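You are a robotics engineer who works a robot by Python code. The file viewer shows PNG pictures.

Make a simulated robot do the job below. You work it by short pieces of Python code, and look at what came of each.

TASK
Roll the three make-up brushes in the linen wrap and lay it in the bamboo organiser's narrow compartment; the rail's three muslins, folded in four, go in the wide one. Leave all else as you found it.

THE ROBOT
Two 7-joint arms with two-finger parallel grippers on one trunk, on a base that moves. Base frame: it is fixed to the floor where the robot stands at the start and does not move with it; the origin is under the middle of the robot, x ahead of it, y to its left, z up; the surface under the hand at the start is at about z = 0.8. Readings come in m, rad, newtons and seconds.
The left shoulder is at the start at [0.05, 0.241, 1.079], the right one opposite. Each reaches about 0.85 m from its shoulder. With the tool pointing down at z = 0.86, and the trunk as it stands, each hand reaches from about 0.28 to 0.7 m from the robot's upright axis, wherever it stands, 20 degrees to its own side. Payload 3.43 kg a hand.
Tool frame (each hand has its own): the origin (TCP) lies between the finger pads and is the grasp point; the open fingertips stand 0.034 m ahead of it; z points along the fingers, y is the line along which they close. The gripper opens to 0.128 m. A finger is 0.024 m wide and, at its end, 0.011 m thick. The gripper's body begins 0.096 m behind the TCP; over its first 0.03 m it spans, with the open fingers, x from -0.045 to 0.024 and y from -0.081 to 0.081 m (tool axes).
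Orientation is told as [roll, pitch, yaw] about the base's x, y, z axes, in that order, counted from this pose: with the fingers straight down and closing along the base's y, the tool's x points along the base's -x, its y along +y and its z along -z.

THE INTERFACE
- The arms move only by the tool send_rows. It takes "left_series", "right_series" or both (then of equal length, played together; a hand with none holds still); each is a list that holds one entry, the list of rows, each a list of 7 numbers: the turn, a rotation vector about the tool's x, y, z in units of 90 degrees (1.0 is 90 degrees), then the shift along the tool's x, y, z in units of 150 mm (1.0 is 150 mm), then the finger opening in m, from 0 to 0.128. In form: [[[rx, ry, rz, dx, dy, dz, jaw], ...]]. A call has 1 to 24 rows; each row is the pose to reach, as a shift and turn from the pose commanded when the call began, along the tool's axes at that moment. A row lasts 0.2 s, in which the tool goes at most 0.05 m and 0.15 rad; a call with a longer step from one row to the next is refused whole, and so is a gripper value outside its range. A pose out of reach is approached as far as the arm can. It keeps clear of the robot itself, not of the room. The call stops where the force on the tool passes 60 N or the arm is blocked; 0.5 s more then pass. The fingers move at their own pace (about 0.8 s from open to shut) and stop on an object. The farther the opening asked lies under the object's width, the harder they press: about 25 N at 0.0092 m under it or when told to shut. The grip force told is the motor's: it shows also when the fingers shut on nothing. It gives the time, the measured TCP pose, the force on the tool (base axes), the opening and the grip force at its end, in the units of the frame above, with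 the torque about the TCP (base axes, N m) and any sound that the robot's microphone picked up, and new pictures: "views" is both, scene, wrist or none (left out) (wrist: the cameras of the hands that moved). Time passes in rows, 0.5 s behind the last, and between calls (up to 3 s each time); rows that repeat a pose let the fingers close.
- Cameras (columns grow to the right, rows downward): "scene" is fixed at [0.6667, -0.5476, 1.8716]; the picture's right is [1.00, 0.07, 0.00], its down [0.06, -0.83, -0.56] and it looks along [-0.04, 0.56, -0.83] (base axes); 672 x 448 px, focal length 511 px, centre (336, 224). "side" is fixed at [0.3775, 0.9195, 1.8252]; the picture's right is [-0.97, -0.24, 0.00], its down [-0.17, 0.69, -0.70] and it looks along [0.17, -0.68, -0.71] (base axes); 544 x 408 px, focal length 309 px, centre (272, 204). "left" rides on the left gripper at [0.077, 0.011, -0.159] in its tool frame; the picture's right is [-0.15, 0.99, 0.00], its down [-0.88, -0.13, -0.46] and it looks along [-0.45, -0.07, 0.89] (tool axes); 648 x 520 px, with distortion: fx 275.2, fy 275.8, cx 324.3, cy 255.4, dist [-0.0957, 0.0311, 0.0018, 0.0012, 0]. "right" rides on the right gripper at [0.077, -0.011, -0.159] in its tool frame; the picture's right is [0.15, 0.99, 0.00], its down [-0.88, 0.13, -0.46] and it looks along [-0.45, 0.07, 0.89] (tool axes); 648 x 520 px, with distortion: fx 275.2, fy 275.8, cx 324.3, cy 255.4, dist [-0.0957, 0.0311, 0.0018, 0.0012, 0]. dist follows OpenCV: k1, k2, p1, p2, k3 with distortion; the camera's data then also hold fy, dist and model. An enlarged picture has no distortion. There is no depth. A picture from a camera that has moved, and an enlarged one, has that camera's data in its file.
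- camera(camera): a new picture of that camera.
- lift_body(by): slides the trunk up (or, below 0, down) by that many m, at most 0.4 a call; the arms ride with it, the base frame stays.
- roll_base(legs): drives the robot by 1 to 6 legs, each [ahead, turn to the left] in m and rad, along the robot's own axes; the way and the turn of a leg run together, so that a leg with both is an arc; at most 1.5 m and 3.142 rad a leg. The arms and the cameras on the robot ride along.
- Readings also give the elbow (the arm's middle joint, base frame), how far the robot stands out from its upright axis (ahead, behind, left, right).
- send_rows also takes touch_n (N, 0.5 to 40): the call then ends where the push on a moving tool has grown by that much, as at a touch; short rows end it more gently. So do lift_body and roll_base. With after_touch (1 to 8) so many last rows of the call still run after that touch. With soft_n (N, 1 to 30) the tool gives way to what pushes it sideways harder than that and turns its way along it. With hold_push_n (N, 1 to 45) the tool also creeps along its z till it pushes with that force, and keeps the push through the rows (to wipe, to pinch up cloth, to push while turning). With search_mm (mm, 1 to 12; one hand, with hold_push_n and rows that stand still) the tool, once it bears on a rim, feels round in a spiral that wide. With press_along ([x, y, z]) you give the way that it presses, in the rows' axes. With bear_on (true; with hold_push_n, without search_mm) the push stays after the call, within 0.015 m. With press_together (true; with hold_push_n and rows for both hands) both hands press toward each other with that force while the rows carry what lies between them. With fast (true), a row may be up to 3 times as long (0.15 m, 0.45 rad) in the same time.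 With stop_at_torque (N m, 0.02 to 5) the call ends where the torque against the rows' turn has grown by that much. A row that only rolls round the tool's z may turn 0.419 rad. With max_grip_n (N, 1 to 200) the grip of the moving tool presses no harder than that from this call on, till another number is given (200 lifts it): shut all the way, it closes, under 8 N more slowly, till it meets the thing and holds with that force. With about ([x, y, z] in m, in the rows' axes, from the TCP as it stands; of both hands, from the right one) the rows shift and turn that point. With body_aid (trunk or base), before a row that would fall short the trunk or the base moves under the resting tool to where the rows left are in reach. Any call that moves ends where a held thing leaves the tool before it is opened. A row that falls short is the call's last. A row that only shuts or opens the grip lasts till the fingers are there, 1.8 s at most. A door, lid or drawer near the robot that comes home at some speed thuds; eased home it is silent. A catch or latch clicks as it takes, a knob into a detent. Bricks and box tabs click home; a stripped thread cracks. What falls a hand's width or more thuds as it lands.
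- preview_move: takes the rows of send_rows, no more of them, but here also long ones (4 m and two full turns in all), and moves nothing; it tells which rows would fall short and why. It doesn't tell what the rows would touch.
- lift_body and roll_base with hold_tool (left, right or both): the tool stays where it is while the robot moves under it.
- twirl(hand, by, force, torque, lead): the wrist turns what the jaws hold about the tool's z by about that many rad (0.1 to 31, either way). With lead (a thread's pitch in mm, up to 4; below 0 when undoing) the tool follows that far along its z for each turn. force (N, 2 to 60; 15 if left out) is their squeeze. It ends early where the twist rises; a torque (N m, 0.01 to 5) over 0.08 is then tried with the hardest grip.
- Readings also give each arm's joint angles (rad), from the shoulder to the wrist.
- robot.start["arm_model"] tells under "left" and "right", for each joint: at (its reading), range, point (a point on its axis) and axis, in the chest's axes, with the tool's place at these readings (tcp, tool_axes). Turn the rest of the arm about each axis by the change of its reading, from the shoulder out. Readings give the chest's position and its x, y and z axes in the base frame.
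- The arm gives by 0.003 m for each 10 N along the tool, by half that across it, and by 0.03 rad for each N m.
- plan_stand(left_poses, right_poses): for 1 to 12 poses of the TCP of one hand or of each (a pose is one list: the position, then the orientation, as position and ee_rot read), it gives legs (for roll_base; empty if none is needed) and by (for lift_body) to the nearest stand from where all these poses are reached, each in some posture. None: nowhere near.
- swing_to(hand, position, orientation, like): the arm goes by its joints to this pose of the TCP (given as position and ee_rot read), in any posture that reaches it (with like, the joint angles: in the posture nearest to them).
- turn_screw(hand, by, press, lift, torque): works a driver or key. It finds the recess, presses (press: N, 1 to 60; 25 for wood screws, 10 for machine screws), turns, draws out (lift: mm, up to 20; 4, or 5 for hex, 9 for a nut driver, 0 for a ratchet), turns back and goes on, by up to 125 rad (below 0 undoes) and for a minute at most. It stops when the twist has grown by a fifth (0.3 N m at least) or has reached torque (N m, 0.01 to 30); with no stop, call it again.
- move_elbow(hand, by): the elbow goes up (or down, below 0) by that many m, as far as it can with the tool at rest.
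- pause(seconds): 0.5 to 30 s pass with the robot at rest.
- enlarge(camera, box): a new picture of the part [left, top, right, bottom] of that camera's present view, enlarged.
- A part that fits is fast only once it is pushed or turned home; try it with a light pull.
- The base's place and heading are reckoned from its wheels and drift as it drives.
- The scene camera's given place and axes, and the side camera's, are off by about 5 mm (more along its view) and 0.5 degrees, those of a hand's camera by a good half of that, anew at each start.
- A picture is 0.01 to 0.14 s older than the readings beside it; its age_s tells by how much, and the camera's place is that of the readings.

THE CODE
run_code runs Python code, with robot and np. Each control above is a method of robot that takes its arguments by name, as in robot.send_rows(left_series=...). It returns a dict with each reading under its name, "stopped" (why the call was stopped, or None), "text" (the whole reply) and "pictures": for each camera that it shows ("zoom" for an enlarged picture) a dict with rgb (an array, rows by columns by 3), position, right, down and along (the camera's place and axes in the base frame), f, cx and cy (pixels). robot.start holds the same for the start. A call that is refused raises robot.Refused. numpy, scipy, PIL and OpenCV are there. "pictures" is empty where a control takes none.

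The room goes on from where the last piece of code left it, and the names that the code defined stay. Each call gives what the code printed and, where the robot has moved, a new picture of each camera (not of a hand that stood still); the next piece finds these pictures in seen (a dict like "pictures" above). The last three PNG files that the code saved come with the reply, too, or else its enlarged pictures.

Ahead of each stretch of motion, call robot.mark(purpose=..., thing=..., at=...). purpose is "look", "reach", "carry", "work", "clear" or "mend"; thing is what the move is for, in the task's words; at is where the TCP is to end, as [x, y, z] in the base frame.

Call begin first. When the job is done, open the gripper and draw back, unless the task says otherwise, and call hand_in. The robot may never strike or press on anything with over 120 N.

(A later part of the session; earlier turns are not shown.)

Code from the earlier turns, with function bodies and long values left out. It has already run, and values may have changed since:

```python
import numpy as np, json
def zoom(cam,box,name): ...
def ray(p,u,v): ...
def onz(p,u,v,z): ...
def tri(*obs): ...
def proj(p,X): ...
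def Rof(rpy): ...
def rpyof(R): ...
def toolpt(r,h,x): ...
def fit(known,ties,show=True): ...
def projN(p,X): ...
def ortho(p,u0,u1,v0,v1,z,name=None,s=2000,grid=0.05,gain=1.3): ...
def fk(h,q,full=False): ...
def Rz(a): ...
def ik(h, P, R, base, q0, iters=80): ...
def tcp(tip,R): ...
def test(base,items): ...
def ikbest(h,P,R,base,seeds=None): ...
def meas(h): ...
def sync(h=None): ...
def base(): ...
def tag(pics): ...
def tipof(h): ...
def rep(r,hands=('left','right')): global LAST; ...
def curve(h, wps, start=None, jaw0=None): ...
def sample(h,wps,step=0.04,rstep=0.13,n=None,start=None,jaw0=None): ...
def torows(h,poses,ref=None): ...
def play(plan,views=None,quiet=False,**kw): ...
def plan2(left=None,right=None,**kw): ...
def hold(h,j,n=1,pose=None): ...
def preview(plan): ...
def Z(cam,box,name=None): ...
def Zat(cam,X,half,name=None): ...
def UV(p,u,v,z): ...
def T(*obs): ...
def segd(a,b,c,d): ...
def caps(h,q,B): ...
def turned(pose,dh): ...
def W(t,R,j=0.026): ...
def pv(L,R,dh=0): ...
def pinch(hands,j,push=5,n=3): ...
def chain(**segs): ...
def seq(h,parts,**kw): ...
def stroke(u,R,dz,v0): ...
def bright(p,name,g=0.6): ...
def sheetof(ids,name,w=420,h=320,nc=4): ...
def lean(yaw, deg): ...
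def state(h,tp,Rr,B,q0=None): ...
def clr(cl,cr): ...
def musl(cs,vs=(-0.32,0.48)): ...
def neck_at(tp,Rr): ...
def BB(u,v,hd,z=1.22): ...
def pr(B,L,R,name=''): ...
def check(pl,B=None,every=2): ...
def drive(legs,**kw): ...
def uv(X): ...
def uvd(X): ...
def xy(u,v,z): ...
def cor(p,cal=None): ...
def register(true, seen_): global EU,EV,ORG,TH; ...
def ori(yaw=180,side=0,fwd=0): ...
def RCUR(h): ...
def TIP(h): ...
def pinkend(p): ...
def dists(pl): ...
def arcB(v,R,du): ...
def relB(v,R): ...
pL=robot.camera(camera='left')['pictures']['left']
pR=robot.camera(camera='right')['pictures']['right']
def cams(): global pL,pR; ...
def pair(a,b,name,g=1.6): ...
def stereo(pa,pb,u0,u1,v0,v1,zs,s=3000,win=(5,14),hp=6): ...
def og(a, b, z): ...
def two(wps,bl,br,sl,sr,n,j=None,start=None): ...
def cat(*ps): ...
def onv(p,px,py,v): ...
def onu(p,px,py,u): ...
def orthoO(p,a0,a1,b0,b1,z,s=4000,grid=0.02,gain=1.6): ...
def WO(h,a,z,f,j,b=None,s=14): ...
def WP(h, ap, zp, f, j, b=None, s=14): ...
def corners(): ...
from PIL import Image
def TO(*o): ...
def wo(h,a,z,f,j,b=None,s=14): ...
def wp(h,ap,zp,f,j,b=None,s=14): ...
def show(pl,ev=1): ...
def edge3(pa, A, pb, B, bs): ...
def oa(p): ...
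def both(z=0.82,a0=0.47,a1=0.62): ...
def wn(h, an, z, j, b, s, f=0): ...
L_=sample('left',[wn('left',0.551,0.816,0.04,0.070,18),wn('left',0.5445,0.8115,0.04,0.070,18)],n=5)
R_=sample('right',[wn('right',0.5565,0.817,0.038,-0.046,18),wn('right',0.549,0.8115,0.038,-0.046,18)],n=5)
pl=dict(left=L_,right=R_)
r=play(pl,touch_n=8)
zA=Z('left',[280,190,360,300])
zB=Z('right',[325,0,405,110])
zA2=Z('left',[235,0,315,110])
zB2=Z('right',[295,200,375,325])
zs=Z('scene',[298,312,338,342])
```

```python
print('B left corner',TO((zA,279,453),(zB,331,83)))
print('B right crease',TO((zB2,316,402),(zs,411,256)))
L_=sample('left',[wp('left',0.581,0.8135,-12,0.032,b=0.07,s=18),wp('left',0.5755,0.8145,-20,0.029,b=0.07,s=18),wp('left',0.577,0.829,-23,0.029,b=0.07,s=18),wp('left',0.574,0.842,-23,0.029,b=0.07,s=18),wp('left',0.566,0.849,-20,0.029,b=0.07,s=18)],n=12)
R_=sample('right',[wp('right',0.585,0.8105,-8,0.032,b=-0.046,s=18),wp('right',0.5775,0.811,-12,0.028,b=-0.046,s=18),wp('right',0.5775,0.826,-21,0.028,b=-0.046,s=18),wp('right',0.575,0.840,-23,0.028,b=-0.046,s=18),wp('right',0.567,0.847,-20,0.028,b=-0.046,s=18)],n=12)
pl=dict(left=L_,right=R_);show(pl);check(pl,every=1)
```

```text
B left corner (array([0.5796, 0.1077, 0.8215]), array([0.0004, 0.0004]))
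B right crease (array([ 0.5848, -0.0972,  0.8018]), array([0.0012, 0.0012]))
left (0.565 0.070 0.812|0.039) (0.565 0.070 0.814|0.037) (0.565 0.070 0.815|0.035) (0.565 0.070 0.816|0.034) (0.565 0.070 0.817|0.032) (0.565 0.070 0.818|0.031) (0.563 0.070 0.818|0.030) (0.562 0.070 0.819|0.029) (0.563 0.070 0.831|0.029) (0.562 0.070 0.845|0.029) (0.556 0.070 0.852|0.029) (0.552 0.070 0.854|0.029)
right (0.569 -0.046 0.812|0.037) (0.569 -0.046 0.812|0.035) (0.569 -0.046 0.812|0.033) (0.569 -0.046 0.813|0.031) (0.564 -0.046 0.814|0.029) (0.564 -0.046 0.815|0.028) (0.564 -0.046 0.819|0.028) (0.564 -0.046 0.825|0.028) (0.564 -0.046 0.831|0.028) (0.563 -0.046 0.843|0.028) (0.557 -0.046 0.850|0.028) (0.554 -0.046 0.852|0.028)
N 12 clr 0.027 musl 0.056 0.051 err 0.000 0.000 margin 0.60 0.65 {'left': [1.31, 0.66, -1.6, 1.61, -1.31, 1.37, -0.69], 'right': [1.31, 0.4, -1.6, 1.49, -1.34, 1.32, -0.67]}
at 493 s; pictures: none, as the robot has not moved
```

```python
L_=L_[1::2][:3]+L_[6:];R_=R_[1::2][:3]+R_[6:]
pl=dict(left=L_,right=R_)
robot.mark(purpose='reach',thing='linen wrap',at=[float(x) for x in R_[-1][0]])
r=play(pl)
cams()
zA=Z('left',[215,20,425,300]);zB=Z('right',[235,20,445,300])
pair(zA['rgb'],zB['rgb'],'a.png',1.8);both(0.84)
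```

```text
t 495.3 stopped None
  left tip [0.5477 0.0011 0.8524] rot [ 21.4  16.3 100. ] F [0.6, -0.2, 2.0] w 0.0274 g 0.1 q [ 1.25  0.66 -1.53  1.61 -1.36  1.42 -0.68]
  right tip [ 0.5584 -0.1152  0.8516] rot [-18.9  19.8 -80.7] F [0.0, -1.4, -1.5] w 0.0276 g 0.2 q [ 1.2   0.4  -1.45  1.48 -1.44  1.41 -0.65]
   ["left joints allow a turn about the tool's z of: [2.269, -4.014]", "right joints allow a turn about the tool's z of: [3.665, -2.269]"]
at 496 s; pictures: scene, right, left, side, a.png, b.png
```

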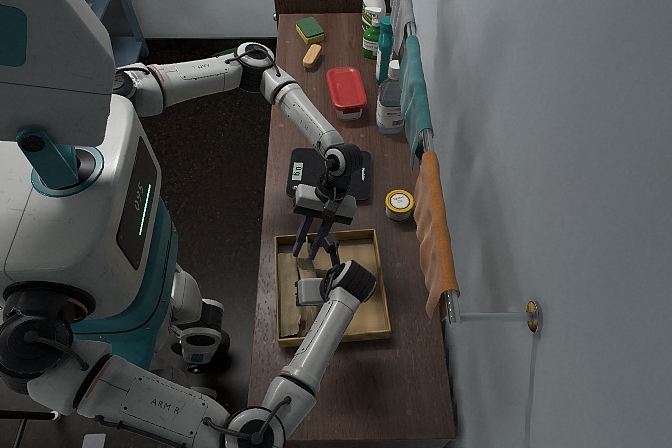

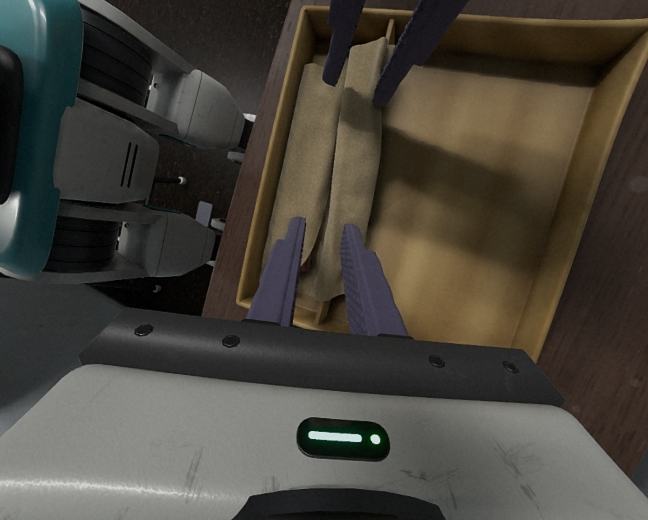

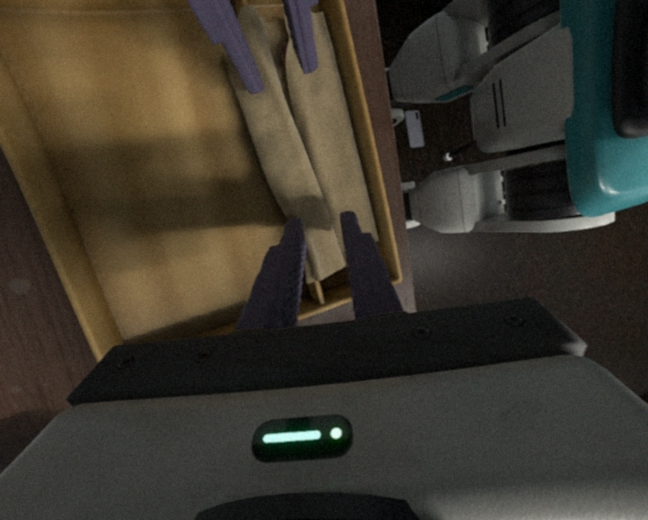

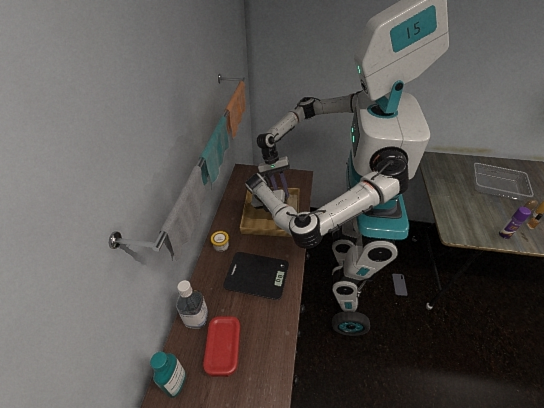

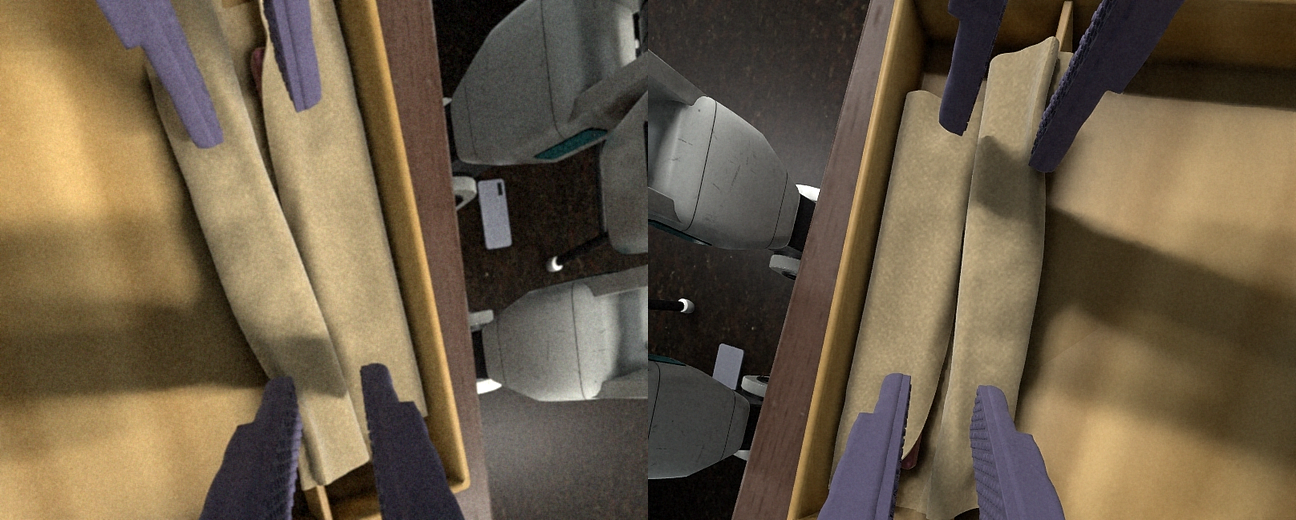

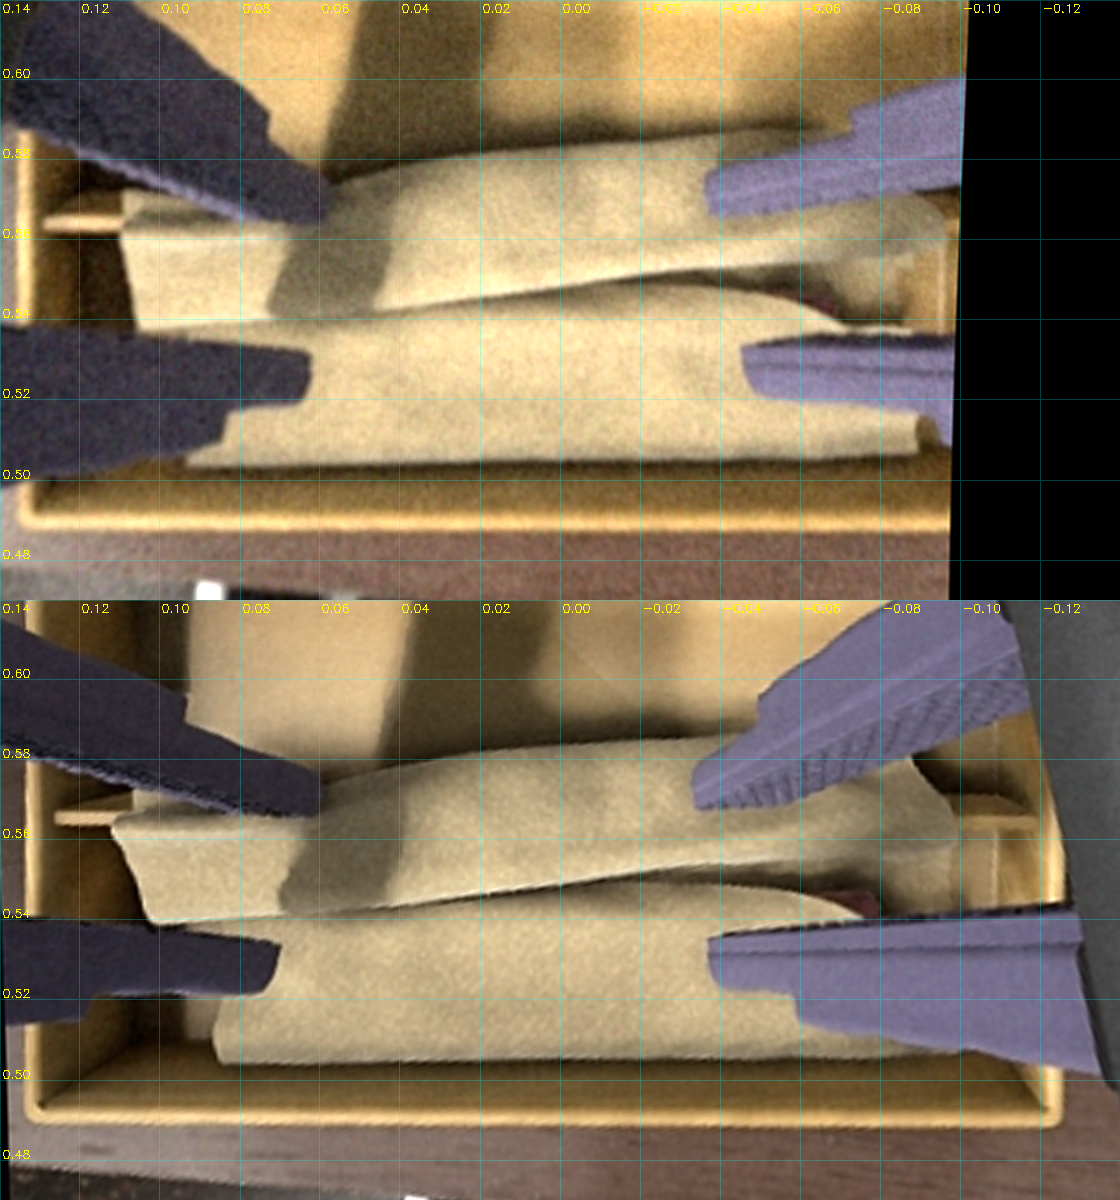

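```python
zA=Z('left',[270,190,360,295]);zB=Z('right',[335,25,425,125]);pair(zA['rgb'],zB['rgb'],'a.png',2.0)
zs=Z('scene',[285,240,333,272]);Image.fromarray(np.clip(zs['rgb']*2.0,0,255).astype(np.uint8)).save('c.png')
zs2=Z('scene',[278,310,326,342]);Image.fromarray(np.clip(zs2['rgb']*2.0,0,255).astype(np.uint8)).save('b.png')
```

```text
at 496 s; pictures: a.png, c.png, b.png
```

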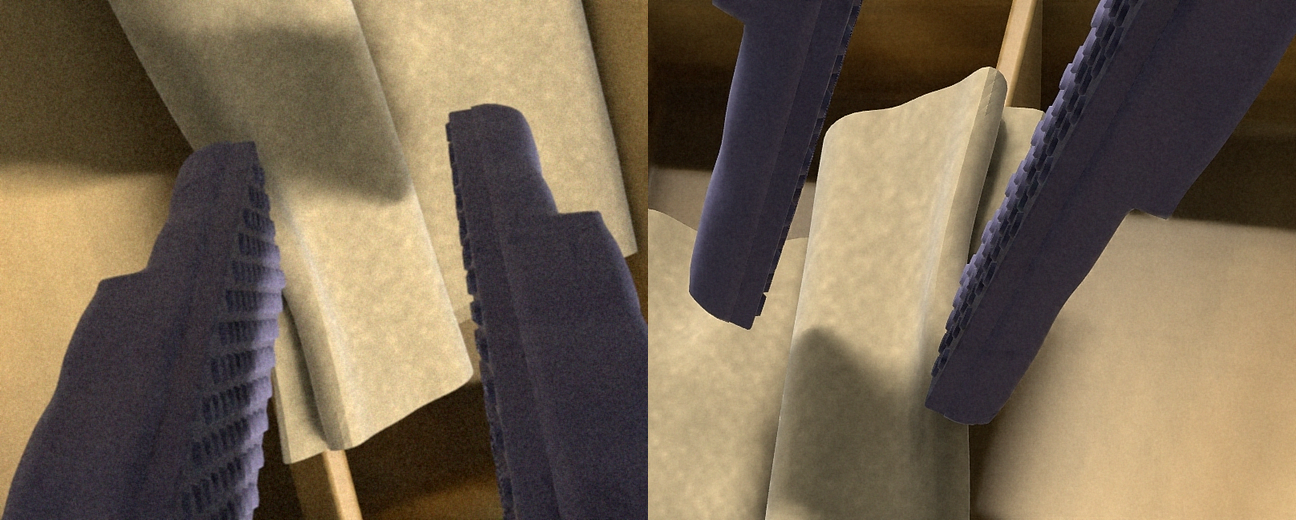

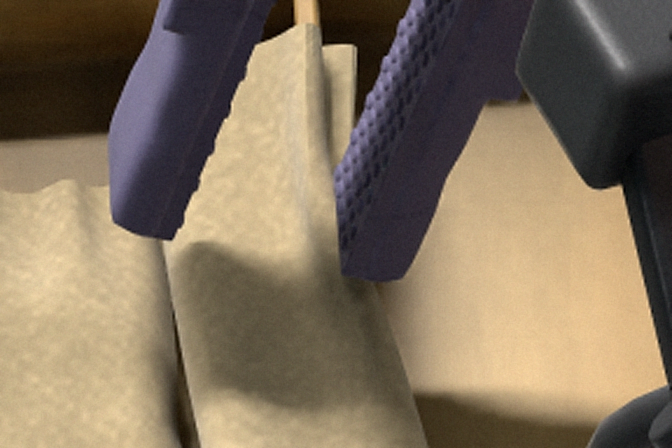

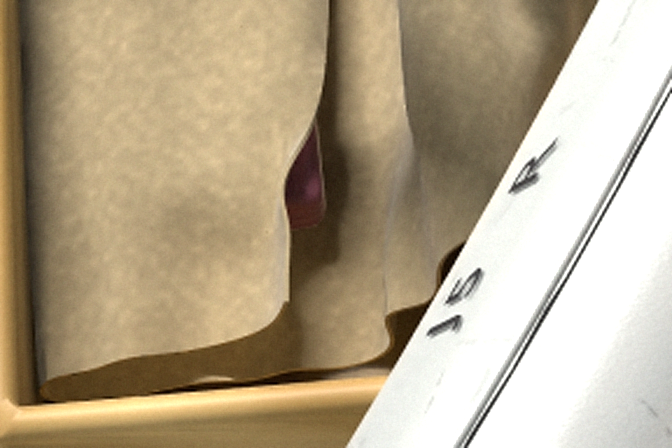

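```python
print('ridge end',TO((zA,343,449),(zB,345,67)),TO((zB,345,67),(zs,305,24)))
print('hem corner',TO((zA,287,463),(zB,395,110)),TO((zA,287,463),(zs,357,45)))
print('near bulge',TO((zA,472,373),(zB,180,120)))
print('pad corner',TO((zA,256,142),(zB,278,404)),TO((zB,278,404),(zs,342,274)))
print('A left far corner',[oa(UV(zs,x,y,0.82)) for x,y in [(110,186)]])
```

```text
ridge end (array([0.5645, 0.1074, 0.8474]), array([0.0002, 0.0002])) (array([0.563 , 0.1108, 0.8404]), array([0.0012, 0.0012]))
hem corner (array([0.5714, 0.1102, 0.8348]), array([0.0003, 0.0003])) (array([0.5707, 0.1115, 0.8297]), array([0.0006, 0.0006]))
near bulge (array([0.5373, 0.105 , 0.8366]), array([0.0004, 0.0004]))
pad corner (array([0.5664, 0.0578, 0.8486]), array([0.0009, 0.0009])) (array([0.5655, 0.0622, 0.8377]), array([0.0005, 0.0005]))
A left far corner [(0.5273, 0.093, 0.82)]
at 496 s; pictures: none, as the robot has not moved
```

```python
L_=sample('left',[wp('left',0.574,0.853,-18,0.026,b=0.082,s=16),wp('left',0.578,0.846,-15,0.024,b=0.089,s=14),wp('left',0.577,0.8385,-15,0.024,b=0.09,s=14)],n=5)
L_+=[WO('left',0.565,0.8415,-15,0.0,b=0.09,s=14)]*4
R_=sample('right',[wo('right',0.566,0.858,-8,0.036,b=-0.046,s=16)],n=5)
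pl=dict(left=L_,right=R_);show(pl);check(pl,every=1)
robot.mark(purpose='reach',thing='linen wrap',at=[float(x) for x in L_[-1][0]])
r=play(pl)
cams()
zA=Z('left',[235,20,445,300]);zB=Z('right',[235,0,445,300])
pair(zA['rgb'],zB['rgb'],'a.png',1.8)
```

```text
left (0.557 0.075 0.856|0.028) (0.562 0.083 0.857|0.026) (0.565 0.087 0.853|0.025) (0.566 0.090 0.846|0.024) (0.565 0.090 0.842|0.024) (0.565 0.090 0.842|0.000) (0.565 0.090 0.842|0.000) (0.565 0.090 0.842|0.000) (0.565 0.090 0.842|0.000)
right (0.556 -0.046 0.853|0.029) (0.559 -0.046 0.854|0.031) (0.562 -0.046 0.856|0.033) (0.565 -0.046 0.857|0.035) (0.566 -0.046 0.858|0.036)
N 9 clr 0.031 musl 0.060 0.059 err 0.000 0.000 margin 0.62 0.69 {'left': [1.31, 0.7, -1.61, 1.67, -1.43, 1.35, -0.63], 'right': [1.34, 0.45, -1.61, 1.69, -1.57, 1.24, -0.44]}
t 498.2 stopped None
  left tip [0.5589 0.0217 0.8399] rot [ 15.8  12.5 100.1] F [0.4, -0.8, 1.7] w 0.0 g 17.6 q [ 1.27  0.7  -1.56  1.66 -1.47  1.38 -0.62]
  right tip [ 0.5699 -0.1145  0.8579] rot [ -7.   16.9 -80.4] F [-0.3, -0.9, -1.4] w 0.0356 g 0.1 q [ 1.24  0.46 -1.49  1.69 -1.64  1.32 -0.44]
   ['left_mean force: [0.37, -0.75, 1.72]', 'right_mean force: [-0.22, -0.92, -1.42]', "left joints allow a turn about the tool's z of: [2.269, -3.665]", "right joints allow a turn about the tool's z of: [3.491, -2.443]"]
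at 498 s; pictures: scene, right, left, side, a.png
```

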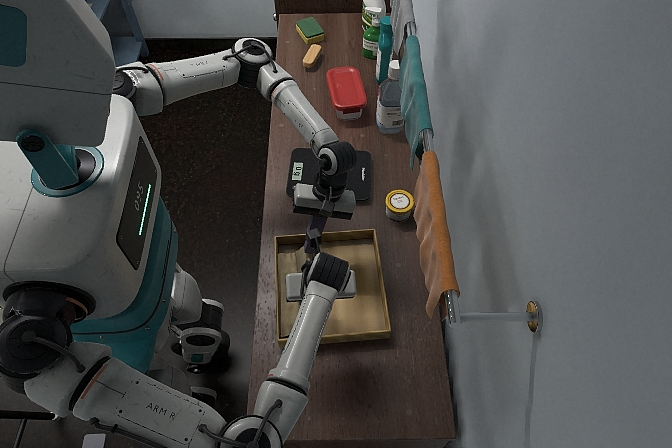

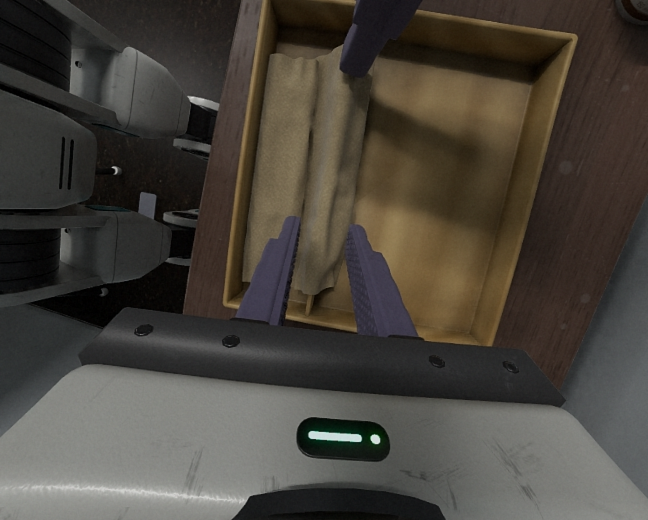

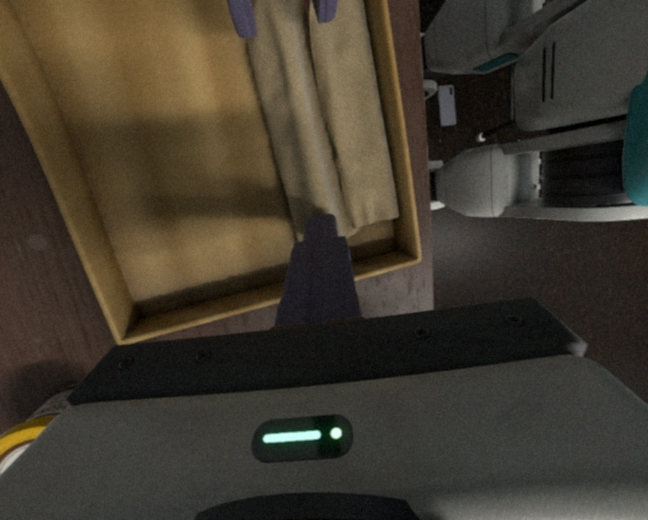

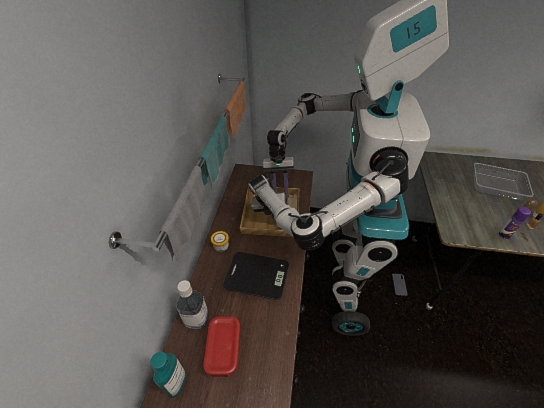

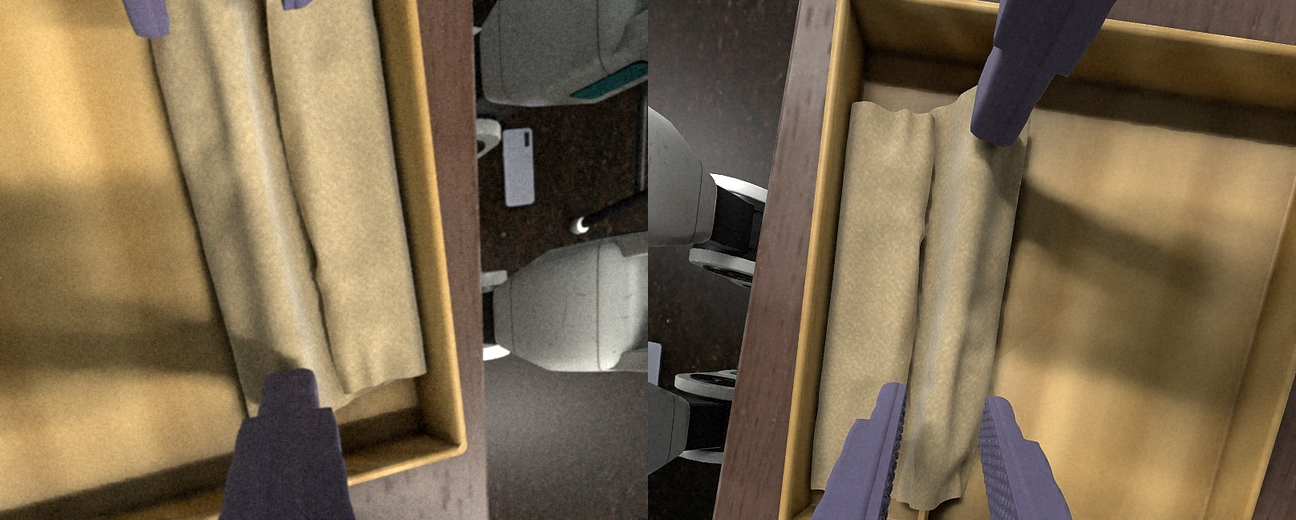

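```python
L_=sample('left',[wo('left',0.57,0.858,-12,0.012,b=0.11,s=16),wo('left',0.575,0.866,-10,0.034,b=0.145,s=17)],n=6)
R_=sample('right',[wo('right',0.535,0.855,-3,0.02,b=-0.02,s=9),wo('right',0.516,0.845,0,0.012,b=-0.006,s=5),wo('right',0.515,0.830,0,0.012,b=-0.005,s=4)],n=7)
pl=dict(left=L_,right=R_);check(pl,every=1)
robot.mark(purpose='mend',thing='linen wrap',at=[float(x) for x in WO('right',0.534,0.822,0,0.012,b=-0.005,s=4)[0]])
r=play(pl,quiet=True)
r=play(dict(right=sample('right',[wo('right',0.515,0.8185,0,0.012,b=-0.005,s=4)],n=6)),touch_n=5)
print(oa(tipof('right')))
cams()
zA=Z('left',[235,0,445,240]);zB=Z('right',[235,60,445,330])
pair(zA['rgb'],zB['rgb'],'a.png',1.8)
```

```text
N 7 clr 0.038 musl 0.073 0.094 err 0.000 0.000 margin 0.65 0.59 {'left': [1.3, 0.92, -1.53, 1.78, -1.43, 1.34, -0.73], 'right': [1.4, 0.19, -1.79, 1.8, -1.8, 1.3, 0.02]}
t 500.0 stopped None
   ["left joints allow a turn about the tool's z of: [2.269, -3.665]", "right joints allow a turn about the tool's z of: [3.316, -2.967]"]
t 501.9 stopped None
  right tip [ 0.5155 -0.0772  0.8199] rot [  0.2   4.1 -80.4] F [0.3, -0.4, 1.9] w 0.0113 g 0.0 q [ 1.27  0.21 -1.68  1.78 -1.9   1.4  -0.01]
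   ["right joints allow a turn about the tool's z of: [3.491, -2.967]"]
(0.5151, -0.005, 0.8199)
at 502 s; pictures: scene, right, left, side, a.png
```

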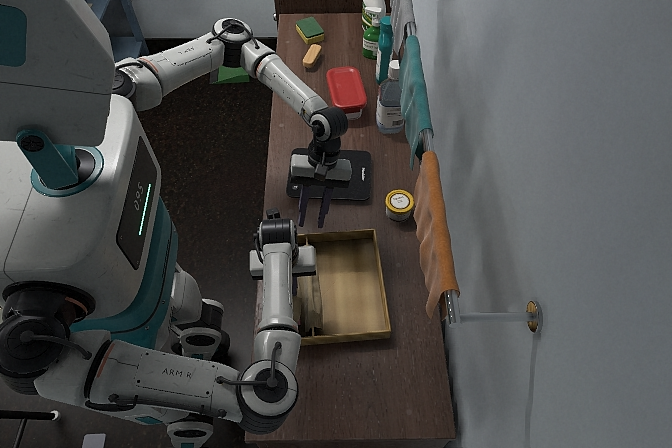

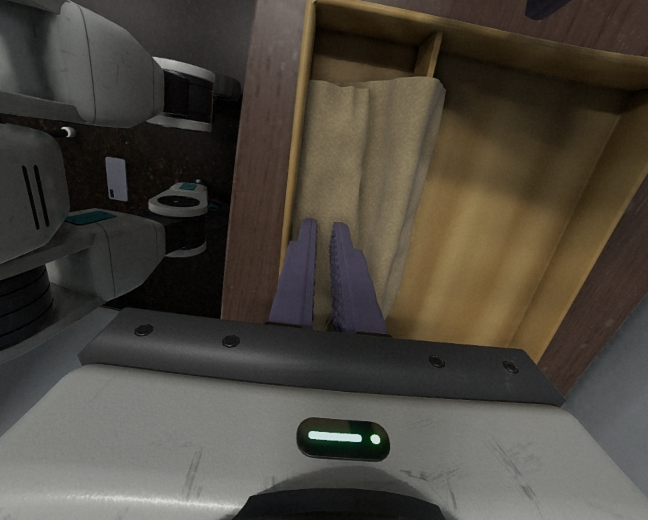

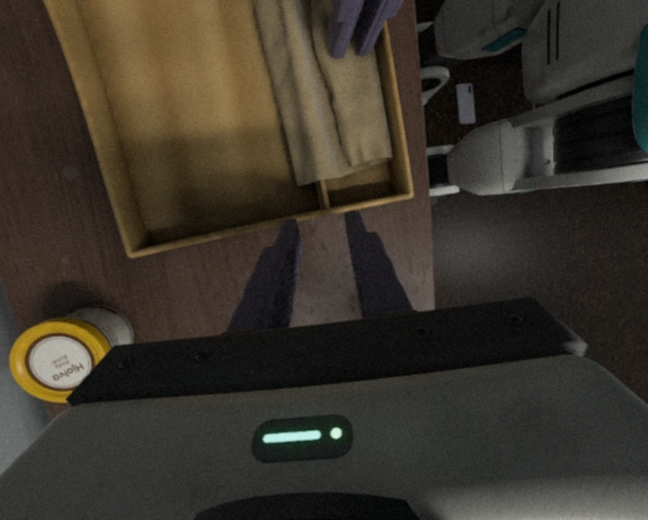

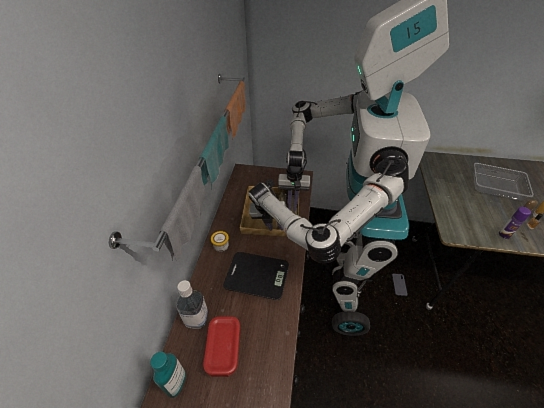

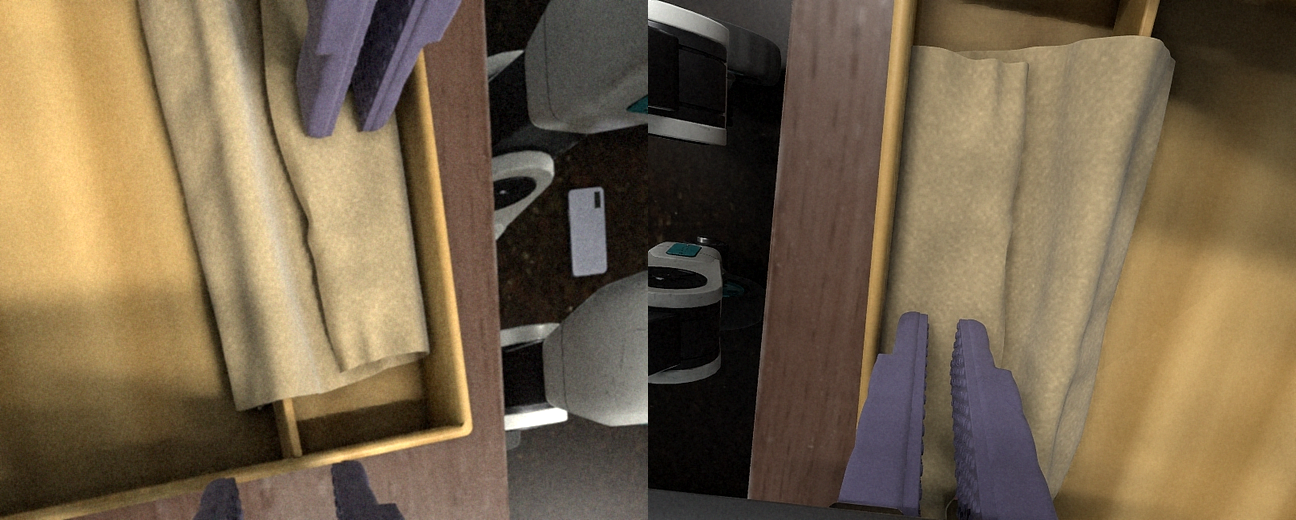

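```python
R_=sample('right',[wo('right',0.5315,0.8182,0,0.012,b=-0.005,s=4)],n=5)
R_+=sample('right',[wo('right',0.533,0.836,0,0.014,b=-0.008,s=6),wo('right',0.55,0.858,-4,0.03,b=-0.045,s=13),wo('right',0.566,0.858,-8,0.036,b=-0.072,s=16)],n=7,start=R_[-1][:2],jaw0=0.012)
L_=hold('left',0.034,6)+sample('left',[wo('left',0.575,0.864,-14,0.032,b=0.09,s=16),wo('left',0.576,0.860,-18,0.03,b=0.066,s=15)],n=6)
pl=dict(left=L_,right=R_);check(pl,every=1)
r=play(pl)
cams()
zA=Z('left',[215,0,425,300]);zB=Z('right',[235,0,445,300])
pair(zA['rgb'],zB['rgb'],'a.png',1.8);both(0.82)
```

```text
N 12 clr 0.050 musl 0.044 0.082 err 0.000 0.000 margin 0.62 0.59 {'left': [1.37, 0.6, -1.63, 1.55, -1.32, 1.39, -0.67], 'right': [1.33, 0.53, -1.6, 1.73, -1.57, 1.25, -0.48]}
t 504.8 stopped None
  left tip [ 0.5711 -0.001   0.858 ] rot [18.9 13.4 99.8] F [-0.2, 0.5, 1.5] w 0.0311 g 0.0 q [ 1.28  0.6  -1.52  1.55 -1.4   1.46 -0.65]
  right tip [ 0.572  -0.1403  0.8583] rot [ -6.7  16.9 -80. ] F [0.4, -1.2, -0.4] w 0.0346 g 0.1 q [ 1.26  0.53 -1.51  1.73 -1.61  1.3  -0.48]
   ["left joints allow a turn about the tool's z of: [2.269, -3.665]", "right joints allow a turn about the tool's z of: [3.491, -2.443]"]
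at 505 s; pictures: scene, right, left, side, a.png, b.png
```

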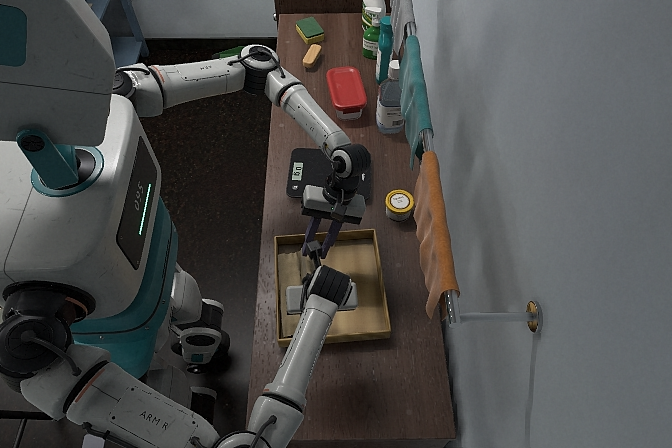

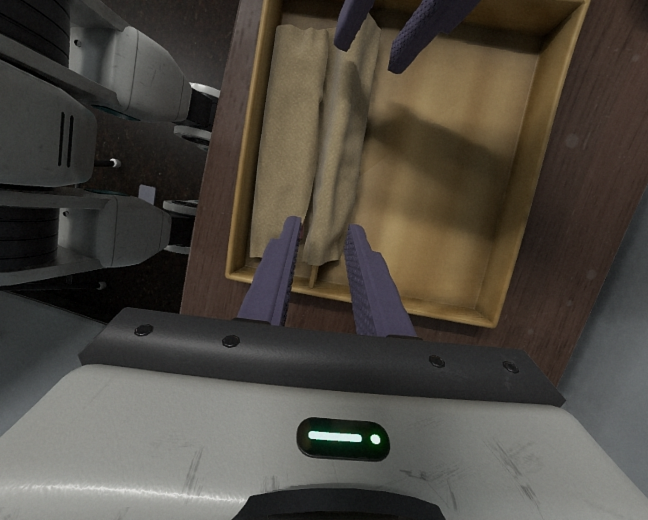

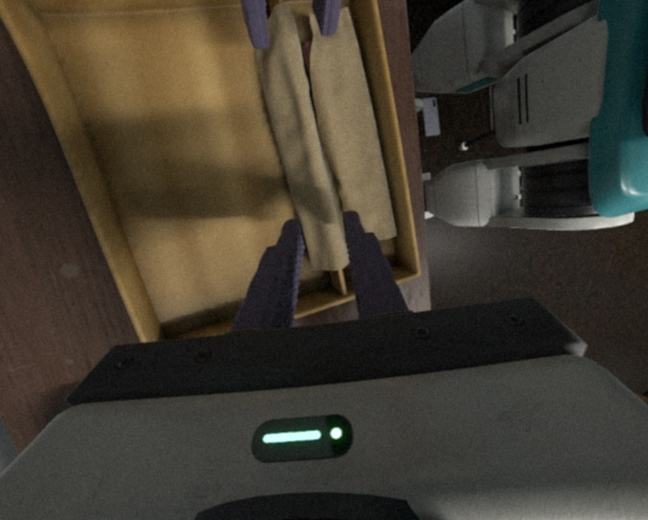

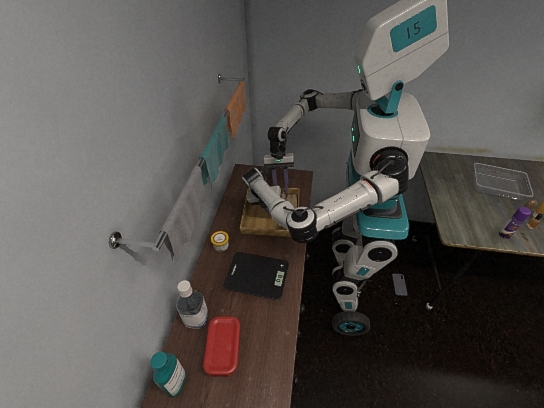

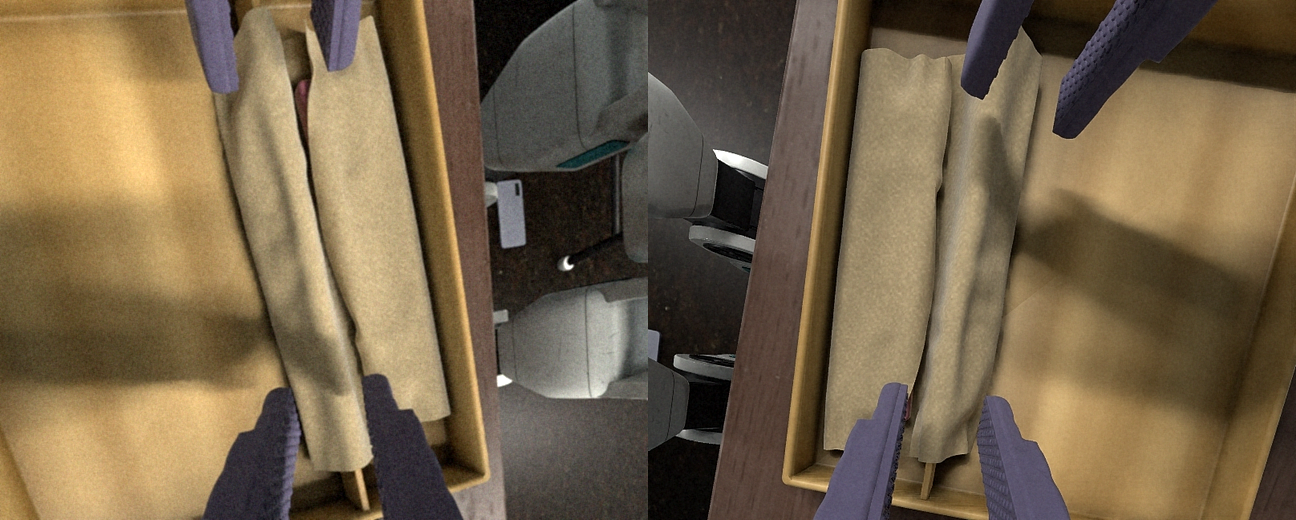

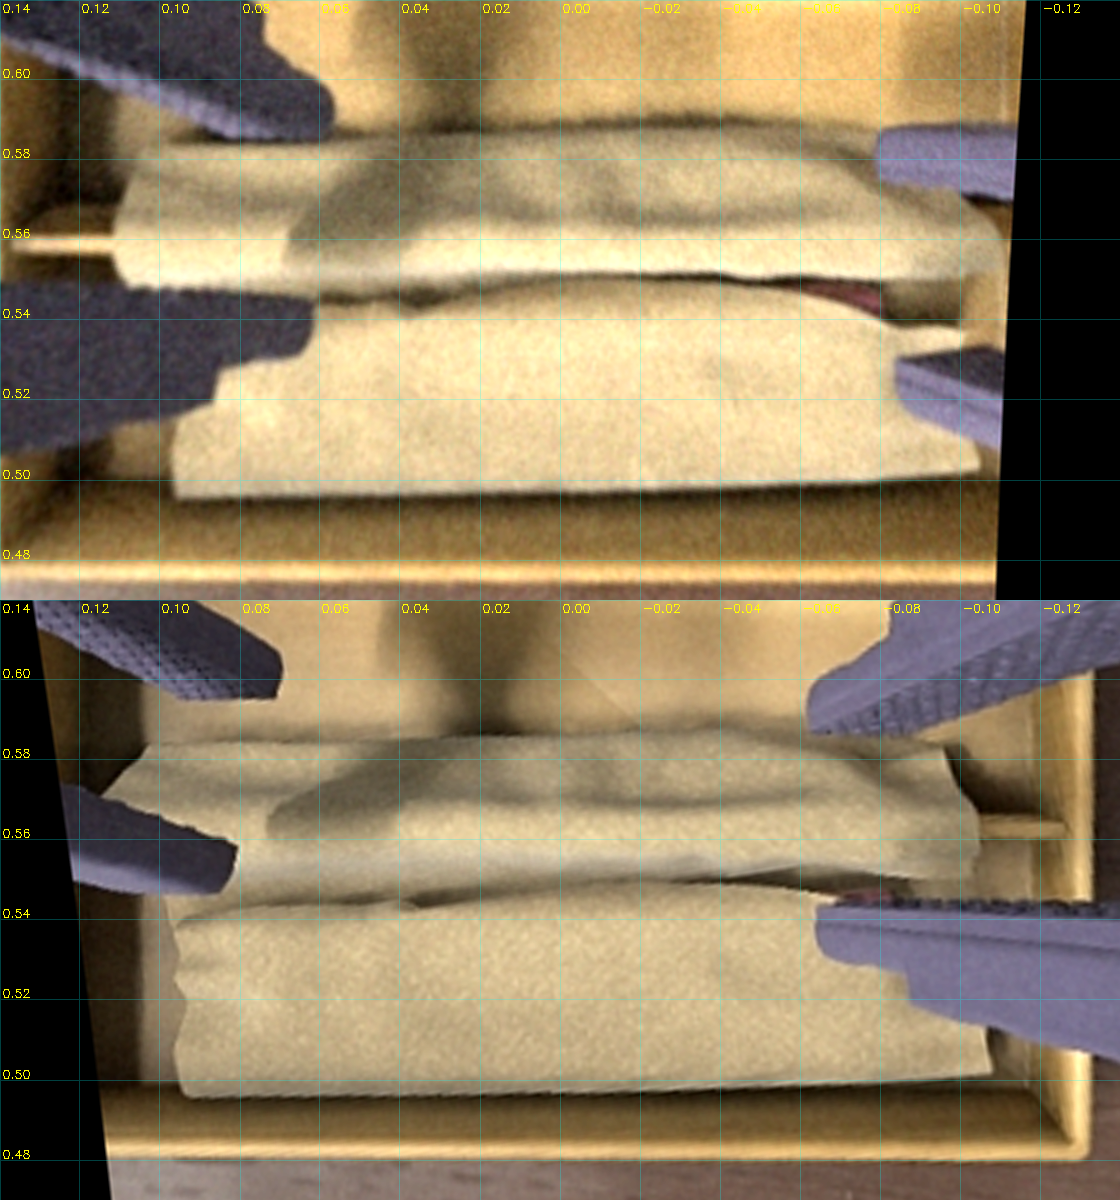

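```python
zA=Z('left',[275,190,365,295]);zB=Z('right',[335,5,415,95]);pair(zA['rgb'],zB['rgb'],'a.png',2.0)
zs=Z('scene',[290,240,338,272]);Image.fromarray(np.clip(zs['rgb']*2.0,0,255).astype(np.uint8)).save('c.png')
im=np.vstack([orthoO(pL,0.54,0.61,-0.12,0.12,z,gain=1.9,s=5000,grid=0.01) for z in (0.815,)]+[orthoO(pR,0.54,0.61,-0.12,0.12,z,gain=1.7,s=5000,grid=0.01) for z in (0.815,)]);Image.fromarray(im).save('b.png')
print(oa(uv(pL['position'])),oa(uv(pR['position'])))
```

```text
(0.6279, 0.0345, 1.0572) (0.5777, -0.055, 1.0653)
at 505 s; pictures: a.png, c.png, b.png
```

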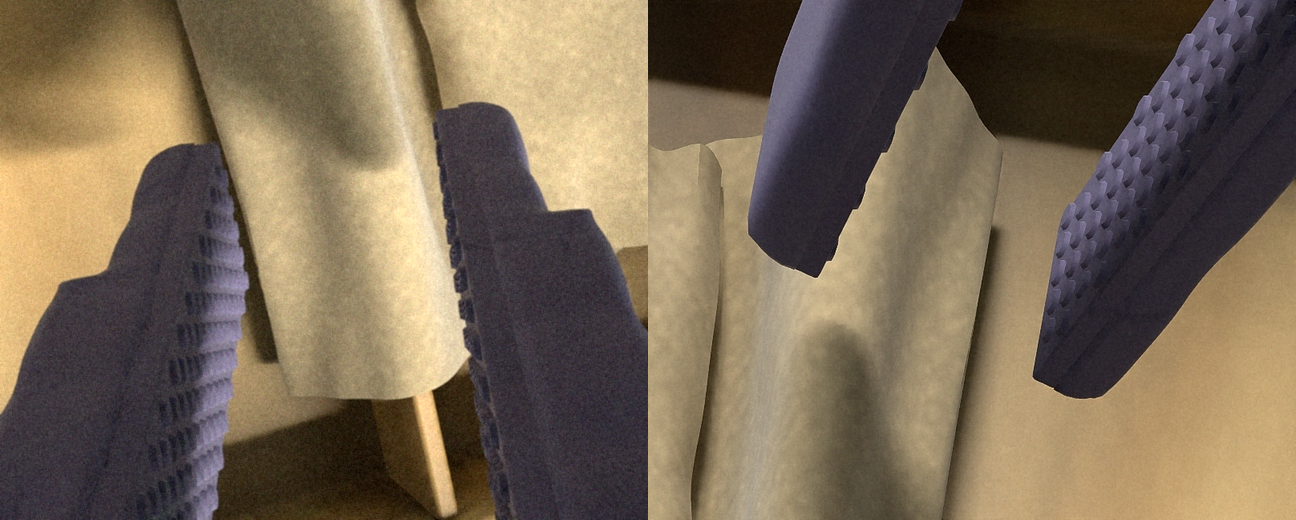

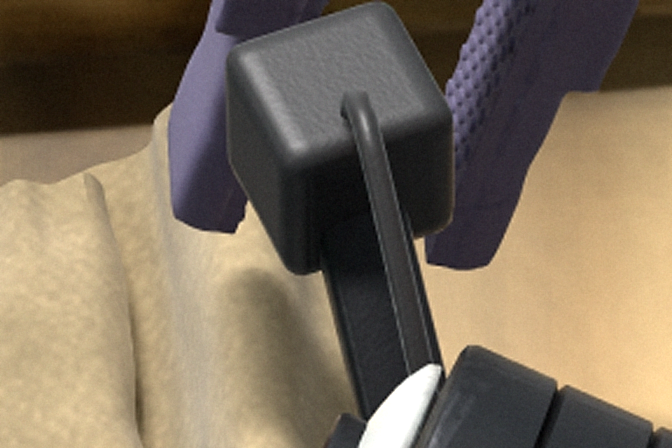

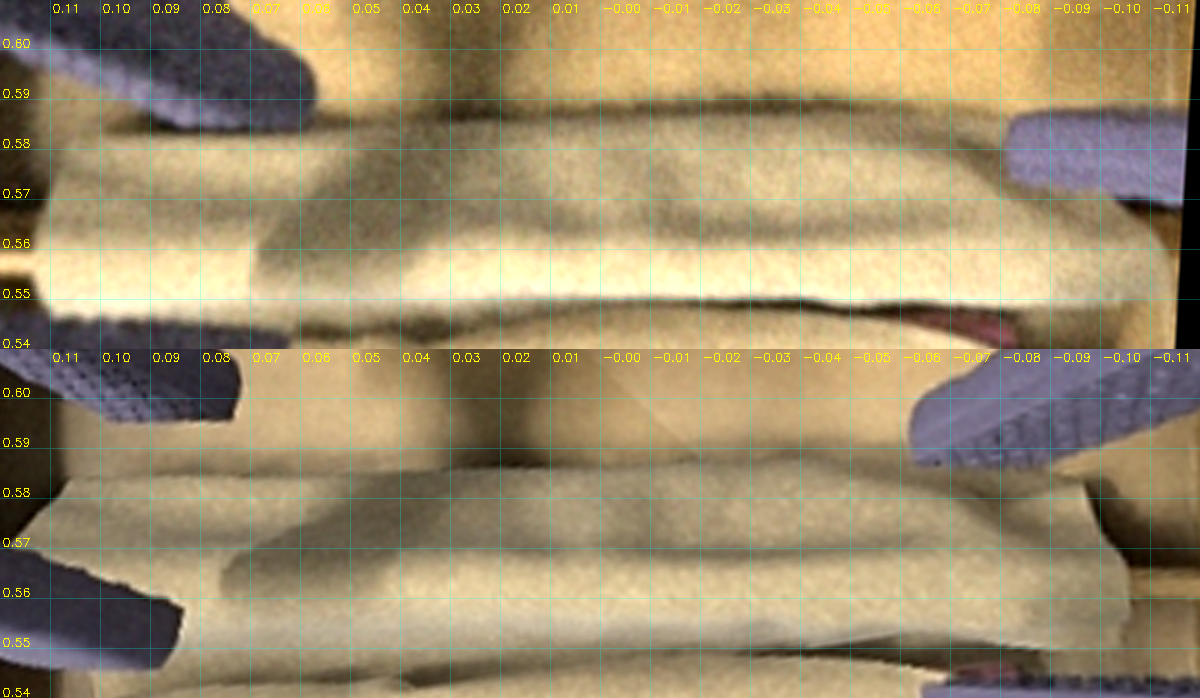

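```python
L_=sample('left',[wn('left',0.557,0.845,0.04,0.064,18,0),wn('left',0.5555,0.824,0.04,0.064,18,2)],n=5)
R_=sample('right',[wn('right',0.560,0.848,0.04,-0.05,18,0),wn('right',0.5605,0.826,0.04,-0.048,18,2)],n=5)
pl=dict(left=L_,right=R_);check(pl,every=1)
robot.mark(purpose='mend',thing='linen wrap',at=[float(x) for x in WO('right',0.579,0.809,3,0.04,b=-0.048,s=18)[0]])
r=play(pl,quiet=True)
L_=sample('left',[wn('left',0.552,0.817,0.04,0.064,18,3),wn('left',0.5445,0.8125,0.04,0.064,18,3),wn('left',0.5445,0.8098,0.04,0.064,18,3)],n=6)
R_=sample('right',[wn('right',0.5575,0.817,0.04,-0.048,18,3),wn('right',0.5485,0.811,0.04,-0.048,18,3),wn('right',0.5485,0.8078,0.04,-0.048,18,3)],n=6)
r=play(dict(left=L_,right=R_),touch_n=9)
print(oa(tipof('left')),oa(tipof('right')))
cams()
zA=Z('left',[230,0,440,300]);zB=Z('right',[215,0,425,300])
pair(zA['rgb'],zB['rgb'],'a.png',1.8);both(0.82)
```

```text
N 5 clr 0.032 musl 0.056 0.086 err 0.000 0.000 margin 0.59 0.71 {'left': [1.14, 0.8, -1.51, 1.92, -1.82, 1.15, -0.4], 'right': [1.24, 0.51, -1.61, 1.8, -1.86, 1.13, -0.31]}
t 506.9 stopped None
   ["left joints allow a turn about the tool's z of: [2.618, -3.491]", "right joints allow a turn about the tool's z of: [4.014, -2.618]"]
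  resync right [ 0.0013 -0.0006  0.0131]
t 507.9 stopped stopped in row 2 (right hand): the force on the tool changed by as much as was asked; the commanded pose now lies on the row's line, as far along as the tool got
  left tip [ 0.572  -0.0027  0.8217] rot [ -0.8  18.  100.1] F [0.5, 1.1, 2.2] w 0.041 g 0.1 q [ 1.2   0.8  -1.59  1.92 -1.8   1.1  -0.39]
  right tip [ 0.5877 -0.115   0.8402] rot [  3.1  18.  -80.1] F [2.0, -2.6, 3.2] w 0.0394 g 0.0 q [ 1.23  0.51 -1.55  1.8  -1.84  1.18 -0.33]
   ["left joints allow a turn about the tool's z of: [2.618, -3.491]", "right joints allow a turn about the tool's z of: [4.014, -2.618]", "stopped in row 2 (right hand): the force on the tool changed by as much as was asked; the commanded pose now lies on the row's line, as far along as the tool got"]
  resync left [0.0128 0.003  0.0109]
  resync right [0.0163 0.0023 0.0314]
(0.5772, 0.0649, 0.8217) (0.5841, -0.0484, 0.8402)
at 508 s; pictures: scene, right, left, side, a.png, b.png
```

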